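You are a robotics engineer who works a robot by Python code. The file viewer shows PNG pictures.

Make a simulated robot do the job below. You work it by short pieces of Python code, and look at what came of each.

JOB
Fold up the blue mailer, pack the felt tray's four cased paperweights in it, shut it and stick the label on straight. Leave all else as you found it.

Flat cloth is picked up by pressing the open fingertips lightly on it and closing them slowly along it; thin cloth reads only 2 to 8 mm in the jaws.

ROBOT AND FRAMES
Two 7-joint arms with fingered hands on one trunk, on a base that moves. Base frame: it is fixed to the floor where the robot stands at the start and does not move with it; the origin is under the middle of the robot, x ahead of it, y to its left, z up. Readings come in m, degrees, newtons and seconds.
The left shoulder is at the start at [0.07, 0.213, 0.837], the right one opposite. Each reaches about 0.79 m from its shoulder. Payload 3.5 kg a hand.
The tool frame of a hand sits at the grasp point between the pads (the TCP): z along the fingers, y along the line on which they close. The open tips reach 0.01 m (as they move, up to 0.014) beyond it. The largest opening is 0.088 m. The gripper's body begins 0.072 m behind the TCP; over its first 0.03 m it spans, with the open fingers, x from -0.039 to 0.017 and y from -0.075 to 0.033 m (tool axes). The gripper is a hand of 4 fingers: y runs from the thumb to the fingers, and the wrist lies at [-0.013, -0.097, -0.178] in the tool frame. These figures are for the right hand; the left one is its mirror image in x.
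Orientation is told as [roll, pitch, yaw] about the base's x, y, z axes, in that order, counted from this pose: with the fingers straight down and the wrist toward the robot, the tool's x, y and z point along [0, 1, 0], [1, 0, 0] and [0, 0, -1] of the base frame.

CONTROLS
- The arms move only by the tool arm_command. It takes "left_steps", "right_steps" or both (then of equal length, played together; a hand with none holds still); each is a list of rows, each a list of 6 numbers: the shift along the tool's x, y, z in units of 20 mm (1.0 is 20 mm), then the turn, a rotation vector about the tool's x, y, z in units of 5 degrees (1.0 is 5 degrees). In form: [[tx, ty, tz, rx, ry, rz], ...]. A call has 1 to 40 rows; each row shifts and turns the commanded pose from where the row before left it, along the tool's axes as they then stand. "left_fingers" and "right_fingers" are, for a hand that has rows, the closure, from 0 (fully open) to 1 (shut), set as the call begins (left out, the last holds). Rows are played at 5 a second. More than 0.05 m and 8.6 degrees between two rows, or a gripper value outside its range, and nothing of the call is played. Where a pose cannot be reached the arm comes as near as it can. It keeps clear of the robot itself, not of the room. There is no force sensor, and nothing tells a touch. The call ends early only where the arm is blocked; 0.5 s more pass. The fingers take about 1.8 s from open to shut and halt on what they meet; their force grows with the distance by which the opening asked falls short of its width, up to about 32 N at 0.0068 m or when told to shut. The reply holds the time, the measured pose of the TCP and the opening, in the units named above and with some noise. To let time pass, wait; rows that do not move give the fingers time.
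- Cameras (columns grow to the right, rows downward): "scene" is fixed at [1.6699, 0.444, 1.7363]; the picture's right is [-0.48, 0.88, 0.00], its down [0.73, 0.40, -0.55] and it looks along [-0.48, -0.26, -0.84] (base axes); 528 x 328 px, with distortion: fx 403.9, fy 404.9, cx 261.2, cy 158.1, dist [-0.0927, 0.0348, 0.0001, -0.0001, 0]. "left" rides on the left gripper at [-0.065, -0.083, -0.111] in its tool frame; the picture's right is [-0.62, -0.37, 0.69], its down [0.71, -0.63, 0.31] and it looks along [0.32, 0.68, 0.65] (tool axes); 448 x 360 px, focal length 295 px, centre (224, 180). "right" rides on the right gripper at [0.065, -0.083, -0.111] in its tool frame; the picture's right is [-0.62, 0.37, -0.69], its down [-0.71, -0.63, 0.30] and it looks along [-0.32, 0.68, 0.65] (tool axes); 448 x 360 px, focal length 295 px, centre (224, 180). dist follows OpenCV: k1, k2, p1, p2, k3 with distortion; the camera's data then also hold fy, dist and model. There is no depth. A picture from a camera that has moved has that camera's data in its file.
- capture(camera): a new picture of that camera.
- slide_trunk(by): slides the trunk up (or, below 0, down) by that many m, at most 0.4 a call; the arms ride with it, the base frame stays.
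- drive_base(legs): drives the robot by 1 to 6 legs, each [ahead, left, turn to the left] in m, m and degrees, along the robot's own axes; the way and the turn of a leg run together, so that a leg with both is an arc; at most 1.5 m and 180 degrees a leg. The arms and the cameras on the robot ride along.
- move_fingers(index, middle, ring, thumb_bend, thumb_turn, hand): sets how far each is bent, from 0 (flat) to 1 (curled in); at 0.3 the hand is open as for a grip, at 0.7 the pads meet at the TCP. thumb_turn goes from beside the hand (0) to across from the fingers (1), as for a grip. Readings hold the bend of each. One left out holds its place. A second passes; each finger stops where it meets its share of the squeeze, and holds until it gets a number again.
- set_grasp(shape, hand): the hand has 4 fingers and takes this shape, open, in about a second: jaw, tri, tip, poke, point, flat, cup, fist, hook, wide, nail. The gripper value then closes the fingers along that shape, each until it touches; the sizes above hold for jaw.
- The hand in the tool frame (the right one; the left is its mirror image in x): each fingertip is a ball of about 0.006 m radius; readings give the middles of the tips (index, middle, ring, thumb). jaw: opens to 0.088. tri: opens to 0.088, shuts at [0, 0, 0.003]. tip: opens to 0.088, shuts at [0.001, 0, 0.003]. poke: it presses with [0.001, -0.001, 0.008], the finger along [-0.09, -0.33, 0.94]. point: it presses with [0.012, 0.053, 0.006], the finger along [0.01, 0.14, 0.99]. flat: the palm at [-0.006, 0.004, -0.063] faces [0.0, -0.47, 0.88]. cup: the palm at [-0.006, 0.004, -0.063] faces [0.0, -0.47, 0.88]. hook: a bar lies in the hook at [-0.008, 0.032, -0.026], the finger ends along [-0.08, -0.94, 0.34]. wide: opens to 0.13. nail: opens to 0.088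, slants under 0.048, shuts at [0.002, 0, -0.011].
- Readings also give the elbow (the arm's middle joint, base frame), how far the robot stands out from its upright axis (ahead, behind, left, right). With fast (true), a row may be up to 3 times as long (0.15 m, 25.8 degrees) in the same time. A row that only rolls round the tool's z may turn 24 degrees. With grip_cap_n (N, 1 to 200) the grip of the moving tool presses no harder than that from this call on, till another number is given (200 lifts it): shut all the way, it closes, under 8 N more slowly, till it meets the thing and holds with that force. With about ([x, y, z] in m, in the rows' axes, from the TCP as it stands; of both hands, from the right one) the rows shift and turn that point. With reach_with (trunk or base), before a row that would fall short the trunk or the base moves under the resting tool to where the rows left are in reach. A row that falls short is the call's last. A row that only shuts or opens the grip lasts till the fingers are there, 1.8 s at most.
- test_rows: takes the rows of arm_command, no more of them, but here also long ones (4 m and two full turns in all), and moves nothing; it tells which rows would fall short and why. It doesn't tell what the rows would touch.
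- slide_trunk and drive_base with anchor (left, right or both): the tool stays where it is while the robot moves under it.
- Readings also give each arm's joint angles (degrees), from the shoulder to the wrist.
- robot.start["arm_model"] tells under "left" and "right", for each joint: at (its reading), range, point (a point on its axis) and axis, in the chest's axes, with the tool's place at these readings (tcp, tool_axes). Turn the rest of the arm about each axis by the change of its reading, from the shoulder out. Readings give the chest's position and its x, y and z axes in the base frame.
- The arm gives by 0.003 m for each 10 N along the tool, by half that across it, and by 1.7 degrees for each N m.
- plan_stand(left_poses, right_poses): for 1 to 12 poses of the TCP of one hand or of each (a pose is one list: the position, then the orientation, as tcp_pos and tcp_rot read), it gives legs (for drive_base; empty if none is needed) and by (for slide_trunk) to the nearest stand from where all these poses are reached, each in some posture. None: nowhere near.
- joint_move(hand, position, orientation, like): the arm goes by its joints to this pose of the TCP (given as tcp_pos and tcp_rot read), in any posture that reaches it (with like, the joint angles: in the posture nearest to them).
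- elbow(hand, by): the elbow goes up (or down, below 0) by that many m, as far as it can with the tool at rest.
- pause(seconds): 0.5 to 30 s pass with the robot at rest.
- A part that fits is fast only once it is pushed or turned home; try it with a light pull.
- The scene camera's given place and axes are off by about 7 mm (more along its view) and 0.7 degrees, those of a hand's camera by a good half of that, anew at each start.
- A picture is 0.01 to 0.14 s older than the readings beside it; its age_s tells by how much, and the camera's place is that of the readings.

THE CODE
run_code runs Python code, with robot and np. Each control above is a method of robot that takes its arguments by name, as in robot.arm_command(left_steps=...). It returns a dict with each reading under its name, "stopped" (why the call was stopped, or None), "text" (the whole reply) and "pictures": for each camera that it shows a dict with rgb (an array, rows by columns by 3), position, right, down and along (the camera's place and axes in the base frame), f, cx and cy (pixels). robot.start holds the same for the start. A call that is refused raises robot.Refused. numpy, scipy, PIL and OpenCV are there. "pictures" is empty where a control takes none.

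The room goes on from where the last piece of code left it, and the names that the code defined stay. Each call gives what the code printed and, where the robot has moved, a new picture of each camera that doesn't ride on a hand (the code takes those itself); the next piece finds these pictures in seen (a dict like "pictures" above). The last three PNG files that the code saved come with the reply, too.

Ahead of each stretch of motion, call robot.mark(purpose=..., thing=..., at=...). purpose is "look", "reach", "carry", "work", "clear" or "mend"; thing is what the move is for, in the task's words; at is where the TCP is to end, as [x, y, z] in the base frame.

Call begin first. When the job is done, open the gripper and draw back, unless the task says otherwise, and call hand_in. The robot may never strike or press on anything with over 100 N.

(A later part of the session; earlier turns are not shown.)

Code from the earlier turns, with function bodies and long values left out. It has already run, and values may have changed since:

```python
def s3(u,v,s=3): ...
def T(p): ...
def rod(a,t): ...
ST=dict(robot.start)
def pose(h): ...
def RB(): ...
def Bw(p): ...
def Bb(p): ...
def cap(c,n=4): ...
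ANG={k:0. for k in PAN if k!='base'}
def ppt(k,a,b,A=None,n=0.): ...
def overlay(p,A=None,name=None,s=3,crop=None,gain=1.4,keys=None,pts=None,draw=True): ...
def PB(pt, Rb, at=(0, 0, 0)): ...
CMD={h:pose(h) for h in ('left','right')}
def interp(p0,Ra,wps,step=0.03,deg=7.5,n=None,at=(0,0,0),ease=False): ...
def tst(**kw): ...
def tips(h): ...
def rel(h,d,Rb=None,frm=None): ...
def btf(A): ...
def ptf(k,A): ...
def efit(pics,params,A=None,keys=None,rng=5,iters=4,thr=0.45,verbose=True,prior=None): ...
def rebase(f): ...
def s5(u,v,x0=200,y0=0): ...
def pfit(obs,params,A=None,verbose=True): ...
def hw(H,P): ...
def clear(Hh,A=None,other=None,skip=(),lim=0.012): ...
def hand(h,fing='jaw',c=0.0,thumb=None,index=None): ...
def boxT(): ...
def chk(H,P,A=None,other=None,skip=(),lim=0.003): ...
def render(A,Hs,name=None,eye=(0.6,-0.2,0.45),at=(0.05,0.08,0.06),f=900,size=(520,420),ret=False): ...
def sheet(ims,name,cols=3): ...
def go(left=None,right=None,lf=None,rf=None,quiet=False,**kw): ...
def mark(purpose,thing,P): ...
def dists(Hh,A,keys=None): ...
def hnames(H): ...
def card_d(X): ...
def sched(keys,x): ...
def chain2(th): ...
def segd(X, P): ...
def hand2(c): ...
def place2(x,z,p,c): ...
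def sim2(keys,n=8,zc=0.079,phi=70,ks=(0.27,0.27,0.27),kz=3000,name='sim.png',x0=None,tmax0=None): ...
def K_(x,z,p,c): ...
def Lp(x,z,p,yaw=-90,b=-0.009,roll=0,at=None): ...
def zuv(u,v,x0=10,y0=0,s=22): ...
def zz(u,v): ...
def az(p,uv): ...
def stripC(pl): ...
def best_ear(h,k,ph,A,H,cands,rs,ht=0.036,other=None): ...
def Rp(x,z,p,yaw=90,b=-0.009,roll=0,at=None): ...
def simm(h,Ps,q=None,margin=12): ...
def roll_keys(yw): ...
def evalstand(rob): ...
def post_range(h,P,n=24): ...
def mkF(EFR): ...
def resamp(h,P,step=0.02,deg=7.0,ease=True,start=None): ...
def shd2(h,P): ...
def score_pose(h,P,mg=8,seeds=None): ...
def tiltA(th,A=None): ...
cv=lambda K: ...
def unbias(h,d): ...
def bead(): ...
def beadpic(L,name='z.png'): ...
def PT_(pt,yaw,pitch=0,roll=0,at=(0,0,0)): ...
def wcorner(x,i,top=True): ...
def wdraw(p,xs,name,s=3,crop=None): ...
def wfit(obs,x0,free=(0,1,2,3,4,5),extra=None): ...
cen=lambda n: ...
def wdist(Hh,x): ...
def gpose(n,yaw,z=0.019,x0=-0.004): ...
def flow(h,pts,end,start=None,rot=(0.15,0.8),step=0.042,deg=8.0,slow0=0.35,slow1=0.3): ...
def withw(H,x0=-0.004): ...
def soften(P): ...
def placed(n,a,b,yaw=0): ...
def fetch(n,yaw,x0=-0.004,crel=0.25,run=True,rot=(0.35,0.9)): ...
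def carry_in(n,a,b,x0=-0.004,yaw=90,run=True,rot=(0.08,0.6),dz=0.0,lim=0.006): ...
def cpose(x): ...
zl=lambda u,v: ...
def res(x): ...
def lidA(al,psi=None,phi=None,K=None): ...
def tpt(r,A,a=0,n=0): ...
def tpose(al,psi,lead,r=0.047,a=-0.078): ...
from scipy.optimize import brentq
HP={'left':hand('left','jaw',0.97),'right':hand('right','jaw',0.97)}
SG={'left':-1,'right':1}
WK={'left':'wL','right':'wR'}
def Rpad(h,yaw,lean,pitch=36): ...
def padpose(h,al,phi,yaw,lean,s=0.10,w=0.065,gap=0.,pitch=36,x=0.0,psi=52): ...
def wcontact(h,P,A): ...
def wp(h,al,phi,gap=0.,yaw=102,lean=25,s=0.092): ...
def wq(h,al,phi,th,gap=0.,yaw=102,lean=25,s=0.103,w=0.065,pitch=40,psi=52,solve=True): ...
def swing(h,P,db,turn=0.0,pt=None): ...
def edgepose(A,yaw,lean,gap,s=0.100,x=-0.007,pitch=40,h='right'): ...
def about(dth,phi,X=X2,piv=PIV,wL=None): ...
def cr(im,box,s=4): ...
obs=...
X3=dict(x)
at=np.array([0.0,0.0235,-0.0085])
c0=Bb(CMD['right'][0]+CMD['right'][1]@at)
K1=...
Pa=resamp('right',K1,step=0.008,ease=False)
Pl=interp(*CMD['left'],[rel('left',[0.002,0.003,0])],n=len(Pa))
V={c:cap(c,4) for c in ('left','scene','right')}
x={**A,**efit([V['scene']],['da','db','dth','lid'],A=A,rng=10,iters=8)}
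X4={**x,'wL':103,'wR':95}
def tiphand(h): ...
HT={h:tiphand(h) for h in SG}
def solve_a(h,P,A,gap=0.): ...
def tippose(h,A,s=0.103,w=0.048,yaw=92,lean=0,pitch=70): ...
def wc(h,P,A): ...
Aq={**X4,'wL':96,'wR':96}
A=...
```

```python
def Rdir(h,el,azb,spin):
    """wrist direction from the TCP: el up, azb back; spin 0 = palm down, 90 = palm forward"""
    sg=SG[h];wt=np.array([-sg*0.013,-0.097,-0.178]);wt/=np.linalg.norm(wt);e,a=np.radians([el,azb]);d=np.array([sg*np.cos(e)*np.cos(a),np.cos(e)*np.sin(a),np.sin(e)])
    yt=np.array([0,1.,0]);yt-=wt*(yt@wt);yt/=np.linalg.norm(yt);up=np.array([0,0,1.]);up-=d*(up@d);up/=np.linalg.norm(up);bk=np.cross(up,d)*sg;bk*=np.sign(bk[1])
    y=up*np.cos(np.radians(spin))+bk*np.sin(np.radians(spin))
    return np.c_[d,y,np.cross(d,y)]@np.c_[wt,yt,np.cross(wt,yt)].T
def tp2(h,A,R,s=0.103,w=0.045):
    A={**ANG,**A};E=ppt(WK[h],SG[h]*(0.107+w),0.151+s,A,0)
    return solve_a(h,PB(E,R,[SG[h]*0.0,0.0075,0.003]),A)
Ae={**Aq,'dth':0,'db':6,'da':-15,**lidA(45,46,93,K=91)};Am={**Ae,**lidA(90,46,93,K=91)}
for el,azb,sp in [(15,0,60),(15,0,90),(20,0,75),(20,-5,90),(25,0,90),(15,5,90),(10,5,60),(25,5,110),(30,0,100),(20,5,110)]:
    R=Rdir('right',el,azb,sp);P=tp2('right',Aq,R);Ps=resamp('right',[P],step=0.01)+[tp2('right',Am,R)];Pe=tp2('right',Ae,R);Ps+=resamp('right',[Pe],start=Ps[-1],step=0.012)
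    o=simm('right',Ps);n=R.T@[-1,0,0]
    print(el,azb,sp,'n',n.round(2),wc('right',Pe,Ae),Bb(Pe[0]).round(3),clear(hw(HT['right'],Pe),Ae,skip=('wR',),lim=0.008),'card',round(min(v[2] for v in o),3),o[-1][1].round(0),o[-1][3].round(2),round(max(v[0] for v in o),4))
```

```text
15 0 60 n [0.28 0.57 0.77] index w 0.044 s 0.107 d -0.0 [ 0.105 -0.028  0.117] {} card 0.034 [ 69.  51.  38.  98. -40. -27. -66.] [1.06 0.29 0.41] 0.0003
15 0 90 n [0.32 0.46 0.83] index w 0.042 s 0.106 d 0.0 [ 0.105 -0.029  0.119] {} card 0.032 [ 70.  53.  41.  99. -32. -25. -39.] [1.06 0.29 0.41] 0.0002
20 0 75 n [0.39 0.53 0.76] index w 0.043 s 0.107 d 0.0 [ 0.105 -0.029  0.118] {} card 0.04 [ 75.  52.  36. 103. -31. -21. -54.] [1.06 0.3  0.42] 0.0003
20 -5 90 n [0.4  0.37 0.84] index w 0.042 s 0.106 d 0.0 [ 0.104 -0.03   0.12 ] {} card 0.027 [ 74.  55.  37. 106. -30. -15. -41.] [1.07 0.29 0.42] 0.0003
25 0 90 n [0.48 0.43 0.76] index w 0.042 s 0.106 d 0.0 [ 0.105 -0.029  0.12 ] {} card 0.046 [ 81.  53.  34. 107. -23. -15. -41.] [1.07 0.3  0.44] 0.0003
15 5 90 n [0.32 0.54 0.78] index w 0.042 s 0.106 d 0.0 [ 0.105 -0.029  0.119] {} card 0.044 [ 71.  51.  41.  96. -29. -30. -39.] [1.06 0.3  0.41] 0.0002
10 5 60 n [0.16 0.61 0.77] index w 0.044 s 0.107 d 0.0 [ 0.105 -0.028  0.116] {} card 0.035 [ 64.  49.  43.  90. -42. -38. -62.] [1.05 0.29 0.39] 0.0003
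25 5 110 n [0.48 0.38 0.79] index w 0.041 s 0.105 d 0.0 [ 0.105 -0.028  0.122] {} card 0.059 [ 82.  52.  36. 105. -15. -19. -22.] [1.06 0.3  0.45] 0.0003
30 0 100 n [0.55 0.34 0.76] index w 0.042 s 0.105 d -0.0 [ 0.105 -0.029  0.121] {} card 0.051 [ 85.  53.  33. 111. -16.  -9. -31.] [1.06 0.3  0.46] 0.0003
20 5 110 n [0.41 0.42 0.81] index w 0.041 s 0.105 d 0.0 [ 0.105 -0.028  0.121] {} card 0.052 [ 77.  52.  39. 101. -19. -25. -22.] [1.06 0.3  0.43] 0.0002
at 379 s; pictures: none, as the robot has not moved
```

```python
rebase({k:X4[k] for k in ('da','db','dth')});ANG.update(K=91.3,lid=-6.2,wL=103,wR=95,tuck=46);print(boxT())
HG=ppt('lid',0,0.151,ANG,0);print(HG)
CP={'left':np.array([0.016,0.0072,0.002]),'right':np.array([-0.014,0.0072,0.003])}
S0_={h:CMD[h] for h in SG}
def swing(h,db,out=0.,inr=0.,turn=0.0,dyaw=0.,P=None):
    P=P or S0_[h];pt=CP[h];c=Bb(P[0]+P[1]@pt);Q=rod([1,0,0],np.radians(db));v=Q@(c-HG);v[0]=0;v*=1-inr/np.linalg.norm(v);c2=HG+v;c2[0]=c[0]+SG[h]*out
    return PB(c2,rod([0,0,1],np.radians(SG[h]*dyaw))@rod([1,0,0],np.radians(turn*db))@RB().T@P[1],pt)
def SWG(db): 
    f=min(1,db/12)
    return swing('left',db,out=0.004*f,inr=0.004*db/48,turn=0.1),swing('right',db,out=0.0,inr=0.004*db/48,turn=0.0)
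for db in (0,12,20,35,48):
    A=lidA(95-db,46,95);a_,b_=SWG(db)
    print(db,Bb(a_[0]).round(3),Bb(b_[0]).round(3),wc('left',a_,A),'|',wc('right',b_,A),clear(hw(HT['left'],a_),A,skip=('wL',),lim=0.012),clear(hw(HT['right'],b_),A,skip=('wR',),lim=0.012))
SWs=[SWG(db) for db in np.arange(4,49,4)]
o=simm('right',[p[1] for p in SWs]);print([round(v[2],3) for v in o],[round(card_d(T(p[1][0]+p[1][1]@[0.071,-0.094,-0.123]))[0],3) for p in SWs],T(SWs[-1][1][0]+SWs[-1][1][1]@[0.071,-0.094,-0.123]))
if tst(left=[p[0] for p in SWs],right=[p[1] for p in SWs]):
    robot.mark(purpose='work',thing='lid of the mailer',at=[round(float(v),4) for v in SWs[-1][1][0]])
    go(left=[p[0] for p in SWs[:5]],right=[p[1] for p in SWs[:5]])
    V={c:cap(c,4) for c in ('left','scene','right')}
    A=lidA(77,46,95);x={**A,**efit([V['scene']],['da','db','dth','lid'],A=A,rng=10,iters=8)}
    x.update(efit([V['scene'],V['left'],V['right']],['lid','K','da','db','dth'],A=x,rng=6,iters=6))
    for c,p in V.items(): overlay(p,x,name=c+'.png',s=5 if c=='scene' else 3,crop=(120,40,400,280) if c=='scene' else None)
```

```text
(np.float64(0.5984), np.float64(0.3857), np.float64(-5.1))
[0.         0.07429845 0.0762307 ]
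0 [-0.108  0.025  0.155] [0.123 0.039 0.155] middle w 0.063 s 0.104 d -8.5 | ring w 0.021 s 0.083 d 1.5 {} {}
12 [-0.112  0.008  0.145] [0.123 0.023 0.147] middle w 0.050 s 0.080 d -6.2 | ring w 0.020 s 0.081 d 1.4 {} {}
20 [-0.112 -0.001  0.136] [0.123 0.013 0.14 ] middle w 0.050 s 0.080 d -6.2 | ring w 0.020 s 0.079 d 1.4 {} {'ring-lid': 9.6}
35 [-0.112 -0.016  0.116] [ 0.123 -0.002  0.125] middle w 0.050 s 0.081 d -6.2 | ring w 0.019 s 0.075 d 1.4 {} {'ring-lid': 4.8}
48 [-0.112 -0.024  0.097] [ 0.123 -0.011  0.108] middle w 0.043 s 0.104 d -6.5 | ring w 0.020 s 0.072 d 1.4 {'thumb-oL': 8.3, 'thumb-sL': 7.3, 'thumb-iL': 10.0} {'middle-lid': 8.7, 'ring-lid': 3.5}
[np.float64(0.102), np.float64(0.098), np.float64(0.094), np.float64(0.09), np.float64(0.086), np.float64(0.083), np.float64(0.079), np.float64(0.076), np.float64(0.073), np.float64(0.07), np.float64(0.067), np.float64(0.064)] [np.float64(0.126), np.float64(0.123), np.float64(0.12), np.float64(0.117), np.float64(0.115), np.float64(0.113), np.float64(0.111), np.float64(0.11), np.float64(0.109), np.float64(0.109), np.float64(0.109), np.float64(0.109)] [0.87595282 0.30008689 0.13762292]
every row is in reach
left tcp [-0.1104 -0.0029  0.1371] err mm [ 1.3 -1.4  1.3] deg [ 0.2 -0.1 -0.2] gap 0.003 bend [0.69, 0.68, 0.68, 0.68, 1.0] 
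   tips [[-102.7, -8.1, 137.0], [-101.2, 4.8, 143.1], [-103.5, 14.7, 151.5], [-115.5, -0.3, 131.8]] q [87.0, 32.0, 6.8, 83.8, -70.2, -36.6, -123.9] elbow [-0.33 -0.12  0.45]
right tcp [0.1244 0.0128 0.1391] err mm [ 1.  -0.1 -1.2] deg [-0.5  0.1 -0. ] gap 0.0036 bend [0.7, 0.68, 0.68, 0.68, 1.0] 
   tips [[118.7, 6.8, 140.1], [115.2, 19.9, 143.5], [114.0, 32.0, 145.6], [129.1, 13.7, 132.5]] q [85.9, 45.3, 24.7, 98.3, -43.3, -35.1, -119.3] elbow [ 0.44 -0.02  0.45]
t 380.4 chest z 1.2744
{'da': (0.7, 0.3), 'db': (-0.5, 0.2), 'dth': (-0.0, 0.1), 'lid': (1.7, 0.1)} n [375] med 0.28
{'lid': (1.5, 0.2), 'K': (91.5, 0.2), 'da': (-0.1, 0.1), 'db': (0.2, 0.1), 'dth': (-0.3, 0.1)} n [353, 132, 212] med 0.52
at 380 s; pictures: scene, left.png, scene.png, right.png
```

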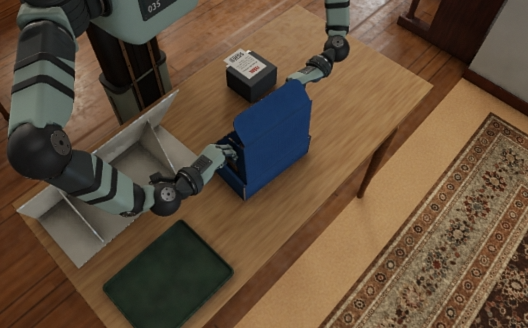

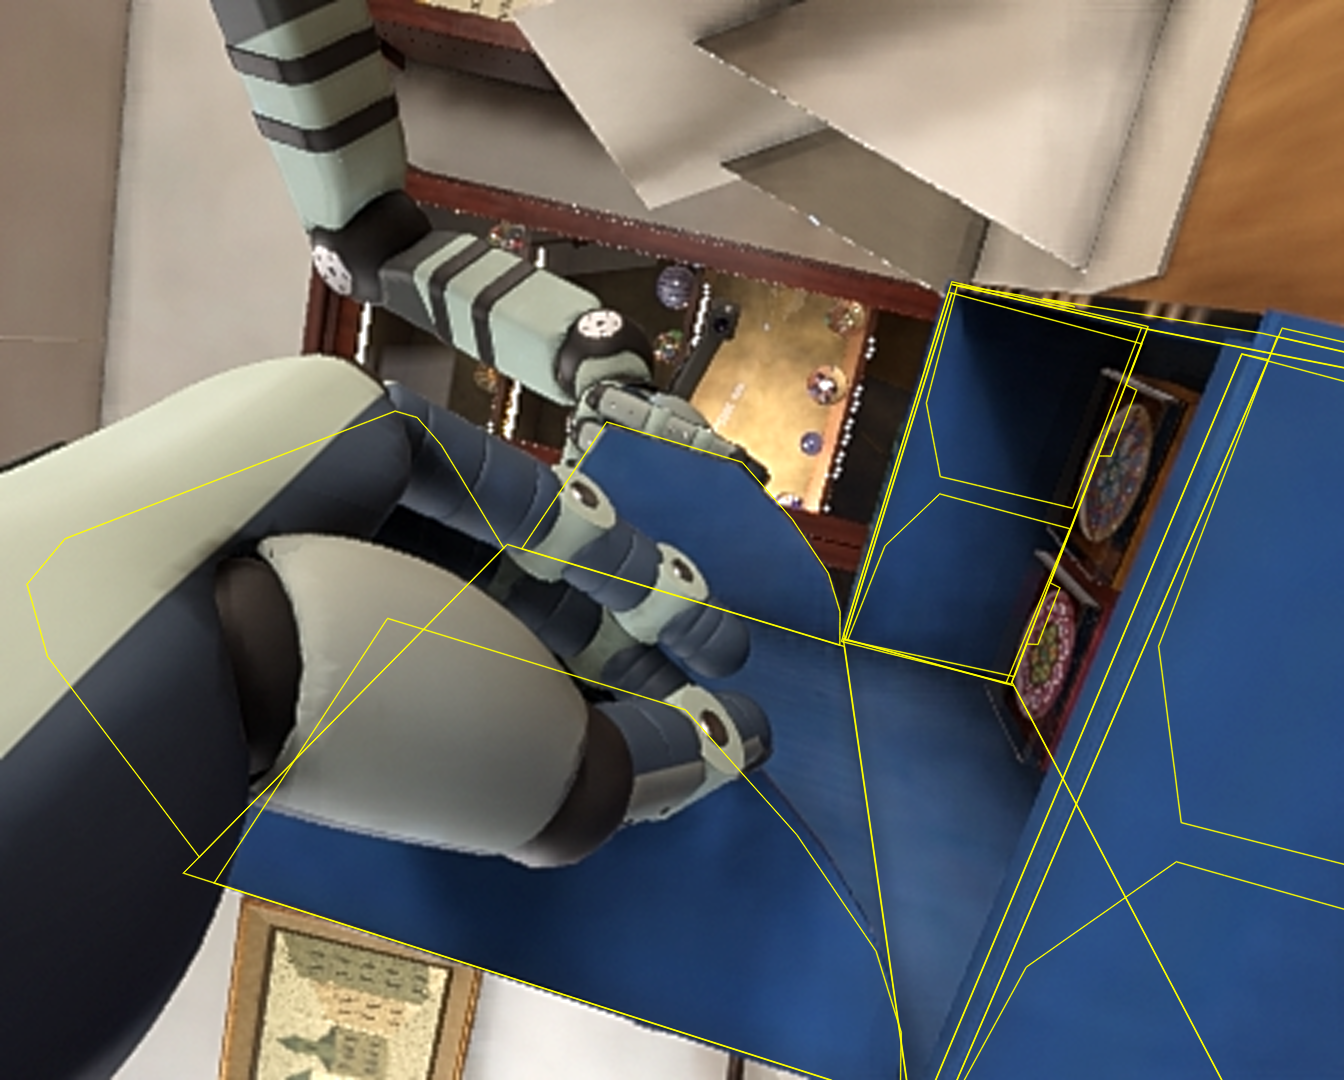

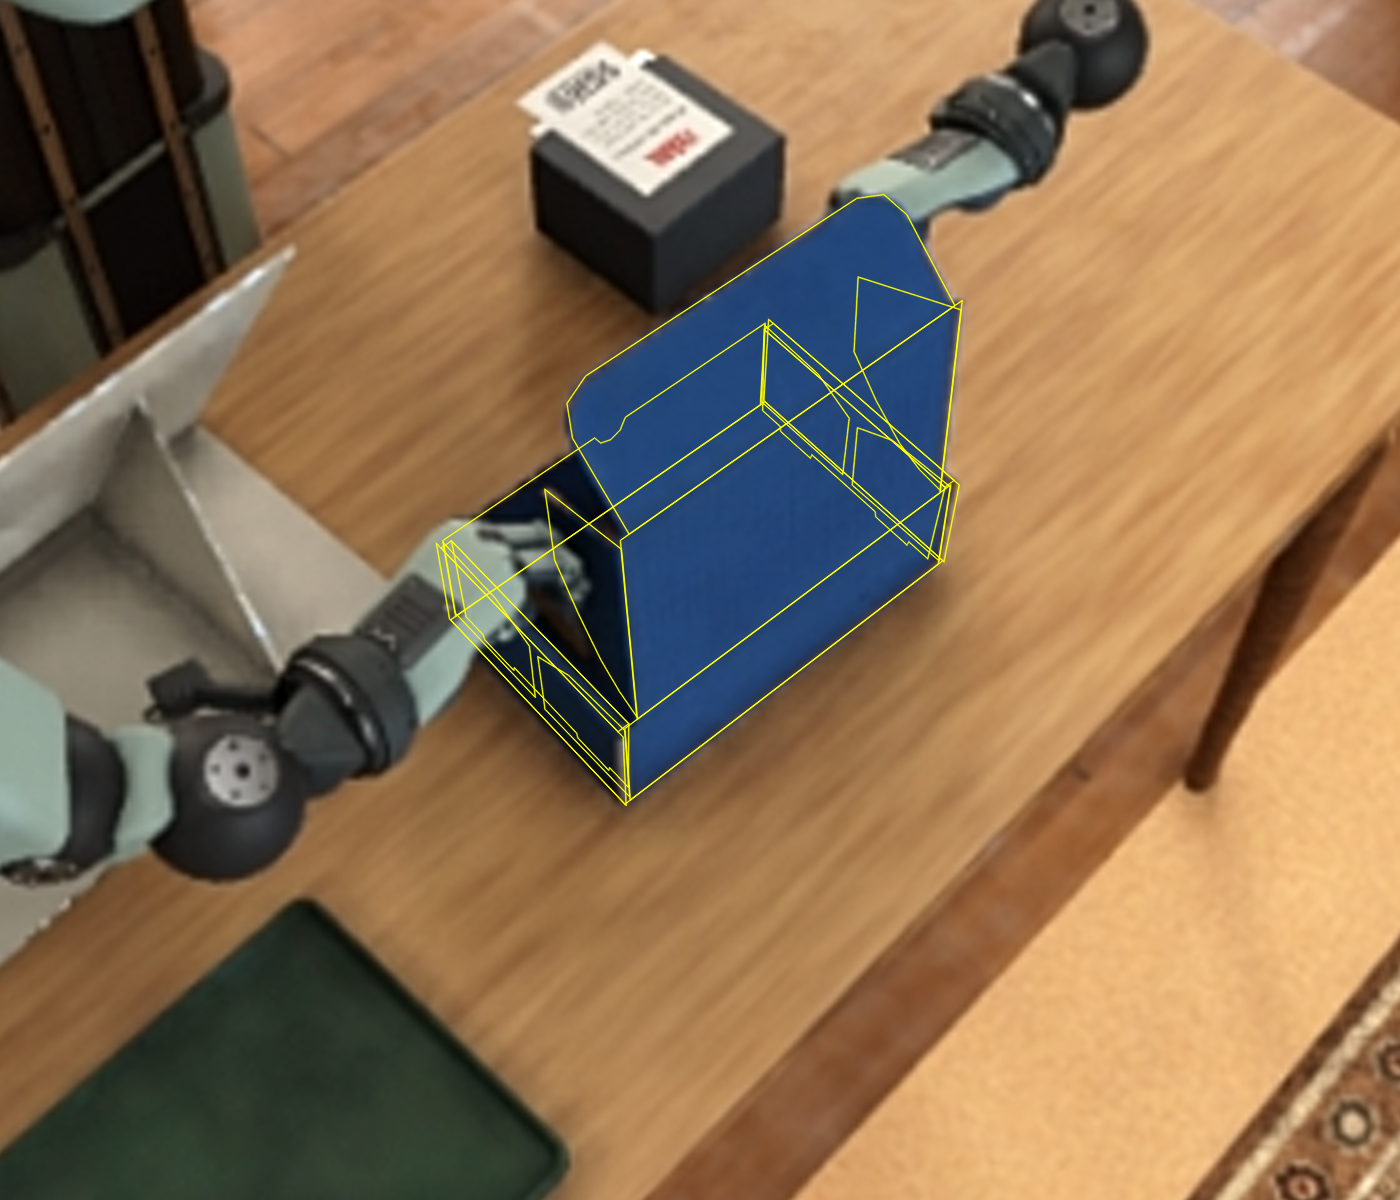

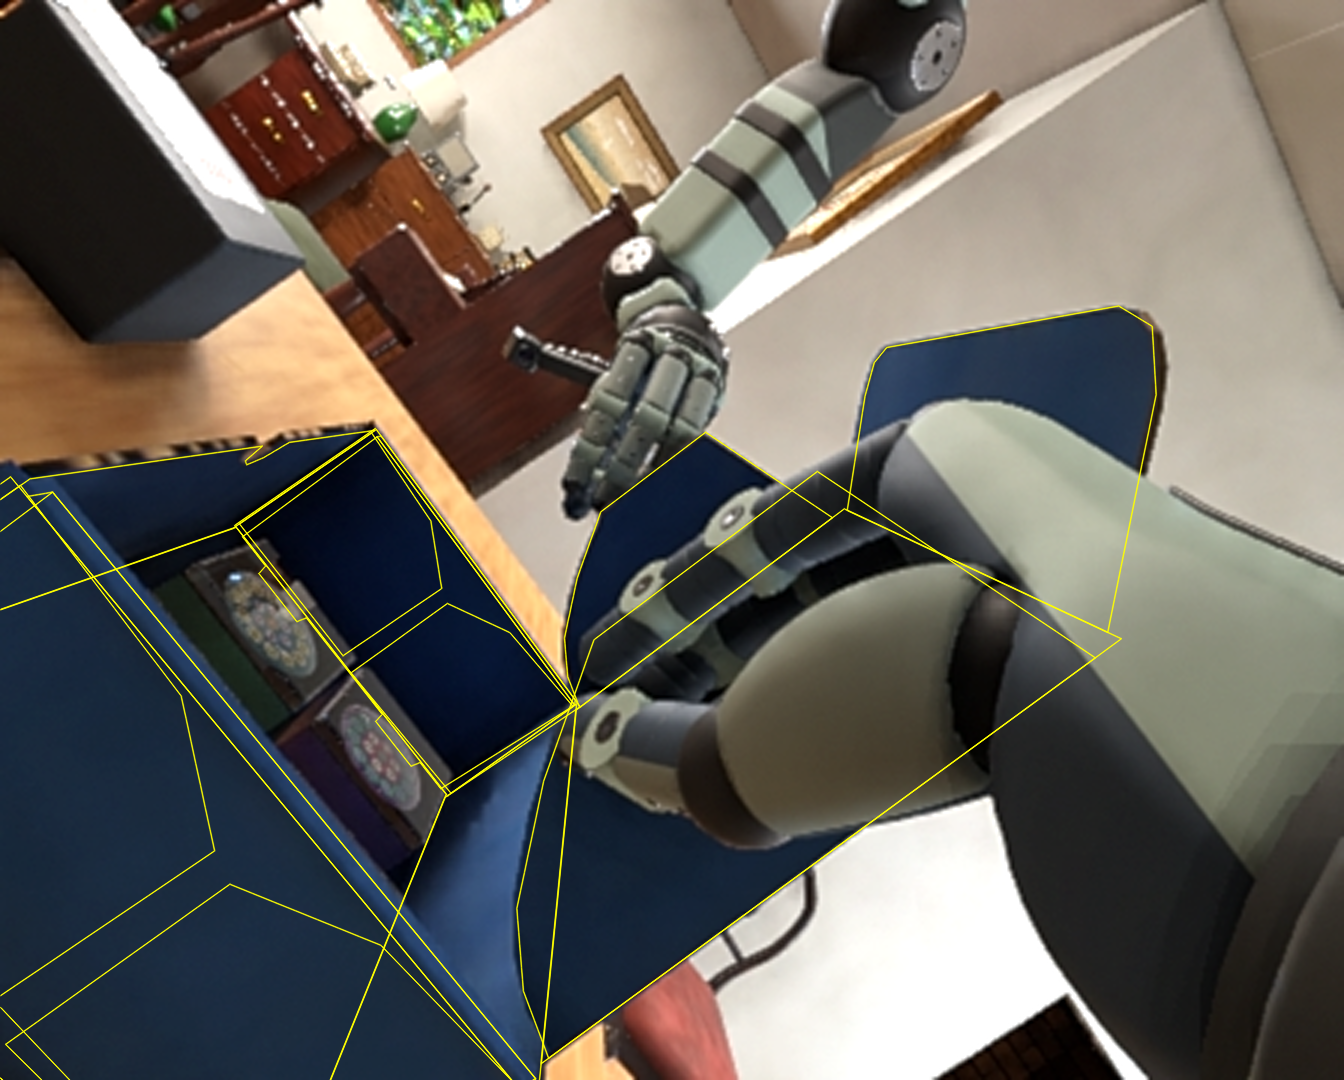

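```python
ANG.update(K=91.3,lid=1.7,wL=98,wR=95)
CG=0.3
def hand_r(h,c):
    H=hand(h,'jaw',c)
    for k in ('index','middle','ring','thumb'):
        H[k]=H[k].copy();d=H[k][-1,:3]-H[k][-2,:3];H[k][-1,:3]-=d/np.linalg.norm(d)*0.0028;H[k][-1,3]=0.0062
    return H
HC={h:hand_r(h,CG) for h in SG};print({k:HC['right'][k][-1].round(4).tolist() for k in ('index','middle','ring','thumb')})
def corner(h,al,phi,el,azb,spin,s=0.118,back=0.,psi=46):
    A={**ANG,**lidA(al,psi,phi)};R=Rdir(h,el,azb,spin);H=HC[h];Rl,tl=ptf('lid',A);Rw,tw=ptf(WK[h],A)
    ft=np.array([H[k][-1,:3] for k in ('index','middle','ring')])@R.T;nl=-Rl[:,2];i=np.argmin(ft@nl);th=R@H['thumb'][-1,:3];nw=-Rw[:,2]
    M=np.array([nl,Rl[:,1],nw]);b=np.array([nl@tl+0.0062+back-nl@ft[i],Rl[:,1]@tl+0.151+s-Rl[:,1]@ft[i],nw@tw+0.0062-nw@th])
    p=np.linalg.solve(M,b);q=(p+th-tw)@Rw;f=(p+ft[i]-tl)@Rl
    return PB(p,R),A,'thumb w %.3f s %.3f finger %d e %.3f'%(abs(q[0])-0.107,q[1]-0.151,i,0.107-abs(f[0]))
for el,azb,sp0,sp1 in ((18,2,65,35),(20,0,70,40),(15,0,75,35),(22,-3,75,45)):
  print(el,azb,sp0,sp1)
  for h in ('right','left'):
    Ps=[]
    for al in (87,75,60,50,40):
        P,A,tx=corner(h,al,94,el,azb,np.interp(al,[40,87],[sp1,sp0]));Ps+=resamp(h,[P],start=Ps[-1] if Ps else None,ease=False)
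        if al in (87,60,40) and h=='right': print('  ',al,Bb(P[0]).round(3),tx,clear(hw(HC[h],P),A,lim=0.004))
    o=simm(h,Ps);print('  ',h,'card',round(min(v[2] for v in o),3),o[-1][1].round(0),round(max(v[0] for v in o),4),'reach',round(max(shd2(h,p) for p in Ps),3),'cam',round(min(card_d(T(p[0]+p[1]@[SG[h]*0.071,-0.094,-0.123]))[0] for p in Ps),3))
```

```text
{'index': [0.0045, 0.0369, 0.0032, 0.0062], 'middle': [-0.009, 0.0369, 0.0042, 0.0062], 'ring': [-0.023, 0.0369, 0.0002, 0.0062], 'thumb': [0.0, -0.0372, 0.0025, 0.0062]}
18 2 65 35
   87 [0.091 0.05  0.185] thumb w 0.048 s 0.102 finger 0 e 0.042 {'index-lid': 0.0, 'thumb-wR': -0.0}
   60 [0.088 0.003 0.166] thumb w 0.046 s 0.111 finger 0 e 0.046 {'index-lid': -0.0, 'middle-lid': 3.2, 'thumb-wR': 0.0}
   40 [ 0.087 -0.024  0.138] thumb w 0.044 s 0.116 finger 0 e 0.048 {'index-lid': -0.0, 'middle-lid': 1.5, 'thumb-wR': -0.0, 'cam-card': -2.2}
   right card 0.035 [ 75.  49.  34. 108. -41. -17. -92.] 0.0 reach 0.42 cam 0.045
   left card 0.364 [ 82.  37.  21.  84. -57. -41. -71.] 0.0003 reach 0.489 cam 0.358
20 0 70 40
   87 [0.092 0.048 0.188] thumb w 0.052 s 0.109 finger 0 e 0.039 {'index-lid': 0.0, 'middle-lid': 4.0, 'thumb-wR': 0.0}
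   60 [ 0.089 -0.     0.169] thumb w 0.048 s 0.118 finger 0 e 0.045 {'index-lid': -0.0, 'middle-lid': 2.0, 'thumb-wR': -0.0}
   40 [ 0.088 -0.028  0.14 ] thumb w 0.045 s 0.124 finger 0 e 0.048 {'index-lid': 0.0, 'middle-lid': 0.4, 'thumb-wR': 0.0, 'cam-card': -7.2}
   right card 0.029 [ 77.  50.  33. 112. -39. -12. -89.] 0.0002 reach 0.419 cam 0.034
   left card 0.364 [ 86.  37.  18.  89. -54. -37. -70.] 0.0003 reach 0.476 cam 0.351
15 0 75 35
   87 [0.093 0.047 0.188] thumb w 0.054 s 0.110 finger 0 e 0.037 {'index-lid': 0.0, 'middle-lid': 2.8, 'thumb-wR': 0.0}
   60 [0.09  0.    0.166] thumb w 0.050 s 0.114 finger 0 e 0.042 {'index-lid': 0.0, 'middle-lid': 2.1, 'thumb-wR': 0.0}
   40 [ 0.089 -0.025  0.136] thumb w 0.047 s 0.115 finger 0 e 0.045 {'index-lid': -0.0, 'middle-lid': 1.4, 'thumb-wR': -0.0, 'cam-card': -8.1}
   right card 0.026 [ 71.  49.  35. 107. -45. -18. -93.] 0.0002 reach 0.421 cam 0.044
   left card 0.364 [ 78.  38.  24.  82. -59. -42. -70.] 0.0003 reach 0.486 cam 0.36
22 -3 75 45
   87 [0.094 0.046 0.191] thumb w 0.056 s 0.115 finger 0 e 0.035 {'index-lid': 0.0, 'middle-lid': 2.6, 'thumb-wR': 0.0}
   60 [ 0.091 -0.003  0.171] thumb w 0.050 s 0.126 finger 0 e 0.041 {'index-lid': 0.0, 'middle-lid': 0.7, 'thumb-wR': 0.1}
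   40 [ 0.089 -0.041  0.151] thumb w 0.045 s 0.145 finger 1 e 0.041 {'index-lid': 0.8, 'middle-lid': -0.0, 'ring-lid': 2.7, 'cam-card': -18.0}
   right card 0.011 [ 79.  53.  32. 120. -37.  -4. -88.] 0.0002 reach 0.418 cam 0.01
   left card 0.364 [ 92.  40.  13.  98. -50. -31. -70.] 0.0003 reach 0.461 cam 0.341
at 380 s; pictures: none, as the robot has not moved
```

```python
CG=0.42;HC={h:hand_r(h,CG) for h in SG}
OR={'right':(20,10,72,42),'left':(18,4,62,35)}
def cg(h,al,phi=94,back=0.,s=0.112):
    el,azb,s0,s1=OR[h];return corner(h,al,phi,el,azb,np.interp(al,[40,88],[s1,s0]),s=s,back=back)
APP={}
for h in SG:
    sg=SG[h];G,A,tx=cg(h,89,back=0.003);g=Bb(G[0]);s=Bb(CMD[h][0]);print(h,g.round(3),tx)
    Pre=rel(h,[sg*0.048,0.004,0],frm=G);pr=Bb(Pre[0])
    P=flow(h,[[sg*0.160,s[1]+0.006,s[2]+0.008],[sg*0.192,0.035,0.165],pr+[sg*0.025,0.004,-0.002]],Pre,rot=(0.1,0.95),step=0.03,slow1=0.5)
    APP[h]=(P,Pre,G)
    F=resamp(h,P,step=0.003,ease=False);Ar={**lidA(90,46),'wL':54,'wR':47};n=len(F)
    print(len(P),chk(HC[h],F[n//4:],Ar,lim=0.008),chk(HC[h],F[n//4:],{**Ar,'wL':44,'wR':40},lim=0.004))
    for f,phi in ((0.25,60),(0.5,72),(0.75,83),(1,94)):
        Q=(Pre[0]+f*(G[0]-Pre[0]),G[1]);ph=[p for p in np.arange(40,110,1.) if dists(hw(HC[h],Q),lidA(89,46,p),[WK[h]])[WK[h]].min()>0][0];A=lidA(89,46,ph);Hh=hw(HC[h],Q);Rk,tk=ptf(WK[h],{**ANG,**A});q=(Hh['thumb'][-1,:3]-tk)@Rk
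        print('  ',f,ph,round(abs(q[0])-0.107,3),round(q[1]-0.151,3),clear(Hh,A,lim=0.004))
    Ps=P+[G]
    for al in (75,60,50,40):
        Q,A,tx=cg(h,al);Ps+=resamp(h,[Q],start=Ps[-1],ease=False);print('  ',al,Bb(Q[0]).round(3),tx,clear(hw(HC[h],Q),A,lim=0.004))
    o=simm(h,Ps);print('  card',round(min(v[2] for v in o),3),o[-1][1].round(0),round(max(v[0] for v in o),4),'cam',round(min(card_d(T(p[0]+p[1]@[SG[h]*0.071,-0.094,-0.123]))[0] for p in Ps),3),T(Ps[-1][0]+Ps[-1][1]@[SG[h]*0.071,-0.094,-0.123]).round(3));APP[h]+=(Ps,)
tst(left=APP['left'][3],right=APP['right'][3])
sheet([render(lidA(al,46,94),[hw(HC[h],cg(h,al)[0]) for h in SG],eye=e,at=(0.02,0.04,0.15),f=800) for al,e in ((88,(0.35,-0.3,0.55)),(88,(0.25,0.5,0.5)),(42,(0.4,-0.25,0.45)))],'r.png')
```

```text
left [-0.094  0.063  0.179] thumb w 0.034 s 0.094 finger 0 e 0.037
13 {'ring-wL': (-8.2, 3), 'middle-wL': (-5.0, 7), 'index-wL': (3.3, 11)} {'ring-wL': (-8.2, 6), 'middle-wL': (-5.9, 10), 'index-wL': (0.3, 14)}
   0.25 46.0 0.051 0.094 {'thumb-wL': 0.6}
   0.5 58.0 0.043 0.094 {'thumb-wL': 0.3}
   0.75 75.0 0.036 0.094 {'index-lid': 4.0, 'thumb-wL': 0.5}
   1 94.0 0.034 0.094 {'index-lid': 3.0, 'thumb-wL': 0.0}
   75 [-0.093  0.035  0.175] thumb w 0.037 s 0.099 finger 0 e 0.039 {'index-lid': -0.0, 'thumb-wL': 0.0}
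   60 [-0.092  0.011  0.163] thumb w 0.037 s 0.103 finger 0 e 0.040 {'index-lid': 0.0, 'middle-lid': 3.6, 'thumb-wL': 0.0}
   50 [-0.092 -0.004  0.151] thumb w 0.036 s 0.106 finger 0 e 0.041 {'index-lid': 0.0, 'middle-lid': 2.6, 'thumb-wL': -0.0}
   40 [-0.091 -0.016  0.137] thumb w 0.036 s 0.108 finger 0 e 0.041 {'index-lid': -0.0, 'middle-lid': 1.6, 'thumb-wL': 0.0}
  card 0.364 [ 80.  38.  27.  80. -52. -47. -72.] 0.0001 cam 0.367 [0.361 0.319 0.208]
right [0.093 0.064 0.183] thumb w 0.034 s 0.103 finger 0 e 0.040
12 {'index-wR': (-3.9, 5), 'middle-wR': (-10.0, 0), 'ring-wR': (-7.1, 0), 'index-lid': (7.7, 38)} {'middle-wR': (-10.0, 1), 'ring-wR': (-9.2, 0), 'index-wR': (-3.3, 8), 'thumb-wR': (2.3, 38)}
   0.25 46.0 0.051 0.103 {'thumb-wR': 0.5}
   0.5 58.0 0.043 0.103 {'thumb-wR': 0.2}
   0.75 75.0 0.036 0.103 {'index-lid': 4.0, 'thumb-wR': 0.5}
   1 95.0 0.033 0.103 {'index-lid': 3.0, 'thumb-wR': 0.6}
   75 [0.091 0.035 0.178] thumb w 0.035 s 0.107 finger 0 e 0.042 {'index-lid': 0.0, 'middle-lid': 3.4, 'thumb-wR': 0.0}
   60 [0.091 0.01  0.166] thumb w 0.034 s 0.109 finger 0 e 0.043 {'index-lid': 0.0, 'middle-lid': 2.1, 'thumb-wR': 0.0}
   50 [ 0.09  -0.004  0.154] thumb w 0.033 s 0.111 finger 0 e 0.044 {'index-lid': -0.0, 'middle-lid': 1.1, 'thumb-wR': -0.0}
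   40 [ 0.09  -0.016  0.139] thumb w 0.032 s 0.112 finger 0 e 0.044 {'index-lid': -0.0, 'middle-lid': 0.2, 'thumb-wR': -0.0}
  card 0.064 [ 80.  47.  33. 104. -35. -23. -83.] 0.0003 cam 0.064 [0.82  0.295 0.224]
every row is in reach
at 380 s; pictures: scene, r.png
```

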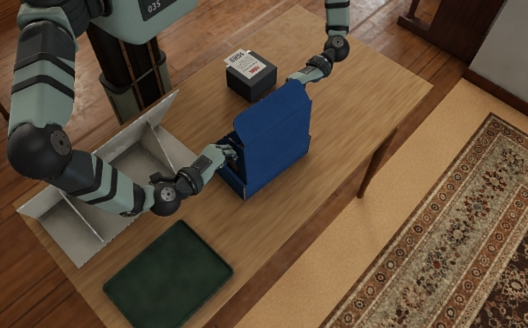

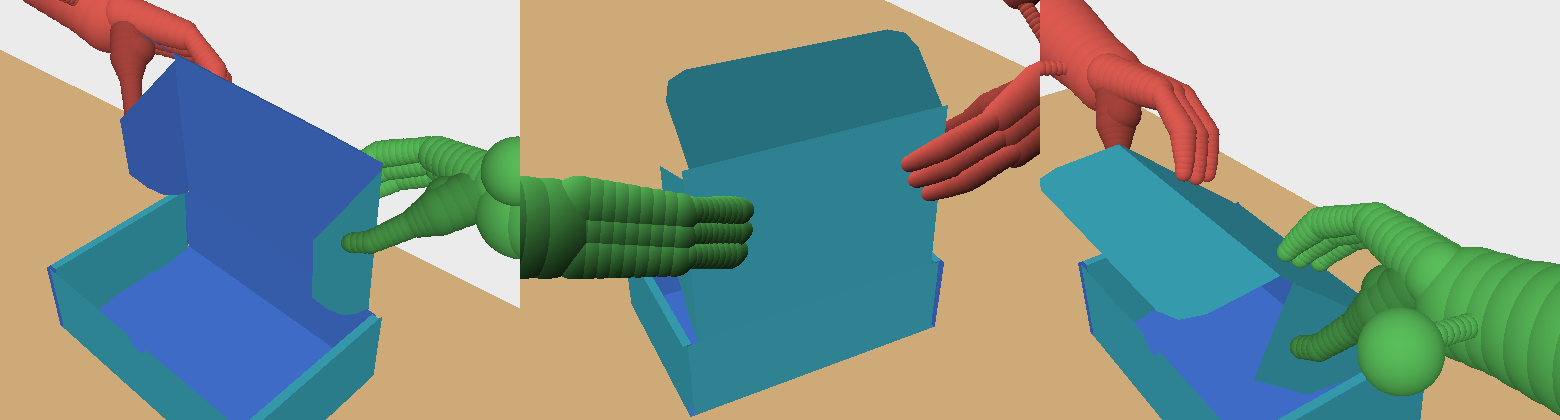

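```python
CG=0.36;HC={h:hand_r(h,CG) for h in SG};APP={}
for h in SG:
    sg=SG[h];G,A,tx=cg(h,89,back=0.003);g=Bb(G[0]);s=Bb(CMD[h][0]);print(h,g.round(3),tx)
    Pre=rel(h,[sg*0.046,0.005,0],frm=G);pr=Bb(Pre[0])
    P=flow(h,[[sg*0.172,s[1]-0.002,s[2]+0.006],[sg*0.203,0.028,0.16],pr+[sg*0.035,0.004,-0.004]],Pre,rot=(0.15,0.92),step=0.034,slow0=0.5,slow1=0.5)
    APP[h]=(P,Pre,G);print(len(P),[Bb(p[0]).round(3).tolist() for p in P[:5]])
    Ar={**lidA(90,46),'wL':54,'wR':47};F=resamp(h,P[4:],step=0.003,ease=False,start=P[3])
    print(chk(HC[h],F,Ar,lim=0.008),chk(hand(h,'jaw',0.65),P[2:4],Ar,lim=0.008))
    o=simm(h,P);print(round(min(v[2] for v in o),3),round(min(card_d(T(p[0]+p[1]@[SG[h]*0.071,-0.094,-0.123]))[0] for p in P),3))
if tst(left=APP['left'][0],right=APP['right'][0]):
    mark('mend','corners of the lid',APP['right'][1])
    go(left=APP['left'][0],right=APP['right'][0],lf=CG,rf=CG)
    V={c:cap(c,4) for c in ('left','scene','right')}
    A={**lidA(90,46),'wL':54,'wR':48};x={**A,**efit([V['scene'],V['left'],V['right']],['lid','K','wL','wR','da','db','dth'],A=A,rng=8,iters=6)}
    for c,p in V.items(): overlay(p,x,name=c+'.png',s=5 if c=='scene' else 3,crop=(120,40,400,280) if c=='scene' else None)
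    print(ST['left_fingertips'],ST['right_fingertips'])
```

```text
left [-0.092  0.061  0.178] thumb w 0.037 s 0.093 finger 0 e 0.041
13 [[-0.133, -0.003, 0.137], [-0.159, -0.003, 0.139], [-0.175, -0.003, 0.143], [-0.187, 0.003, 0.147], [-0.195, 0.012, 0.152]]
{'index-lid': (7.2, 41), 'index-wL': (7.3, 41)} {'ring-wL': (6.3, 0)}
0.364 0.424
right [0.09  0.062 0.183] thumb w 0.037 s 0.103 finger 0 e 0.044
12 [[0.144, 0.011, 0.141], [0.168, 0.011, 0.145], [0.185, 0.014, 0.15], [0.197, 0.02, 0.155], [0.203, 0.026, 0.159]]
{'index-lid': (6.3, 35), 'index-wR': (6.5, 35), 'thumb-wR': (6.1, 35)} {'middle-wR': (6.8, 0)}
0.076 0.089
every row is in reach
left tcp [-0.1368  0.0664  0.1763] err mm [ 1.2 -0.1 -2. ] deg [-0.1 -0.1 -0.1] gap 0.0549 bend [0.45, 0.45, 0.45, 0.46, 1.0] 
   tips [[-111.2, 87.6, 187.2], [-115.9, 95.8, 174.6], [-121.5, 103.2, 165.3], [-157.8, 40.5, 165.4]] q [76.9, 40.5, 49.5, 63.4, -32.7, -63.2, -43.0] elbow [-0.35 -0.14  0.42]
right tcp [0.1362 0.0675 0.1817] err mm [-0.1  1.  -1.4] deg [-0.1 -0.2  0.1] gap 0.055 bend [0.45, 0.44, 0.44, 0.45, 1.0] 
   tips [[109.8, 88.0, 187.5], [113.3, 95.2, 175.0], [119.9, 101.4, 165.1], [158.1, 40.0, 177.7]] q [88.9, 52.9, 38.6, 95.1, -23.1, -35.0, -45.3] elbow [ 0.47 -0.04  0.46]
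t 383.7 chest z 1.2704
{'lid': (0.6, 0.2), 'K': (91.2, 0.2), 'wL': (59.9, 0.3), 'wR': (51.2, 0.5), 'da': (0.8, 0.2), 'db': (-0.9, 0.1), 'dth': (-0.0, 0.0)} n [372, 200, 287] med 0.74
[[-0.0051, 0.0344, 0.0031], [0.0106, 0.0344, 0.0029], [0.0235, 0.0339, 0.0007], [0.0013, -0.035, 0.0023]] [[0.0051, 0.0334, 0.0031], [-0.0096, 0.0351, 0.0031], [-0.0227, 0.0343, 0.0003], [0.0006, -0.0353, 0.0028]]
at 384 s; pictures: scene, left.png, scene.png, right.png
```

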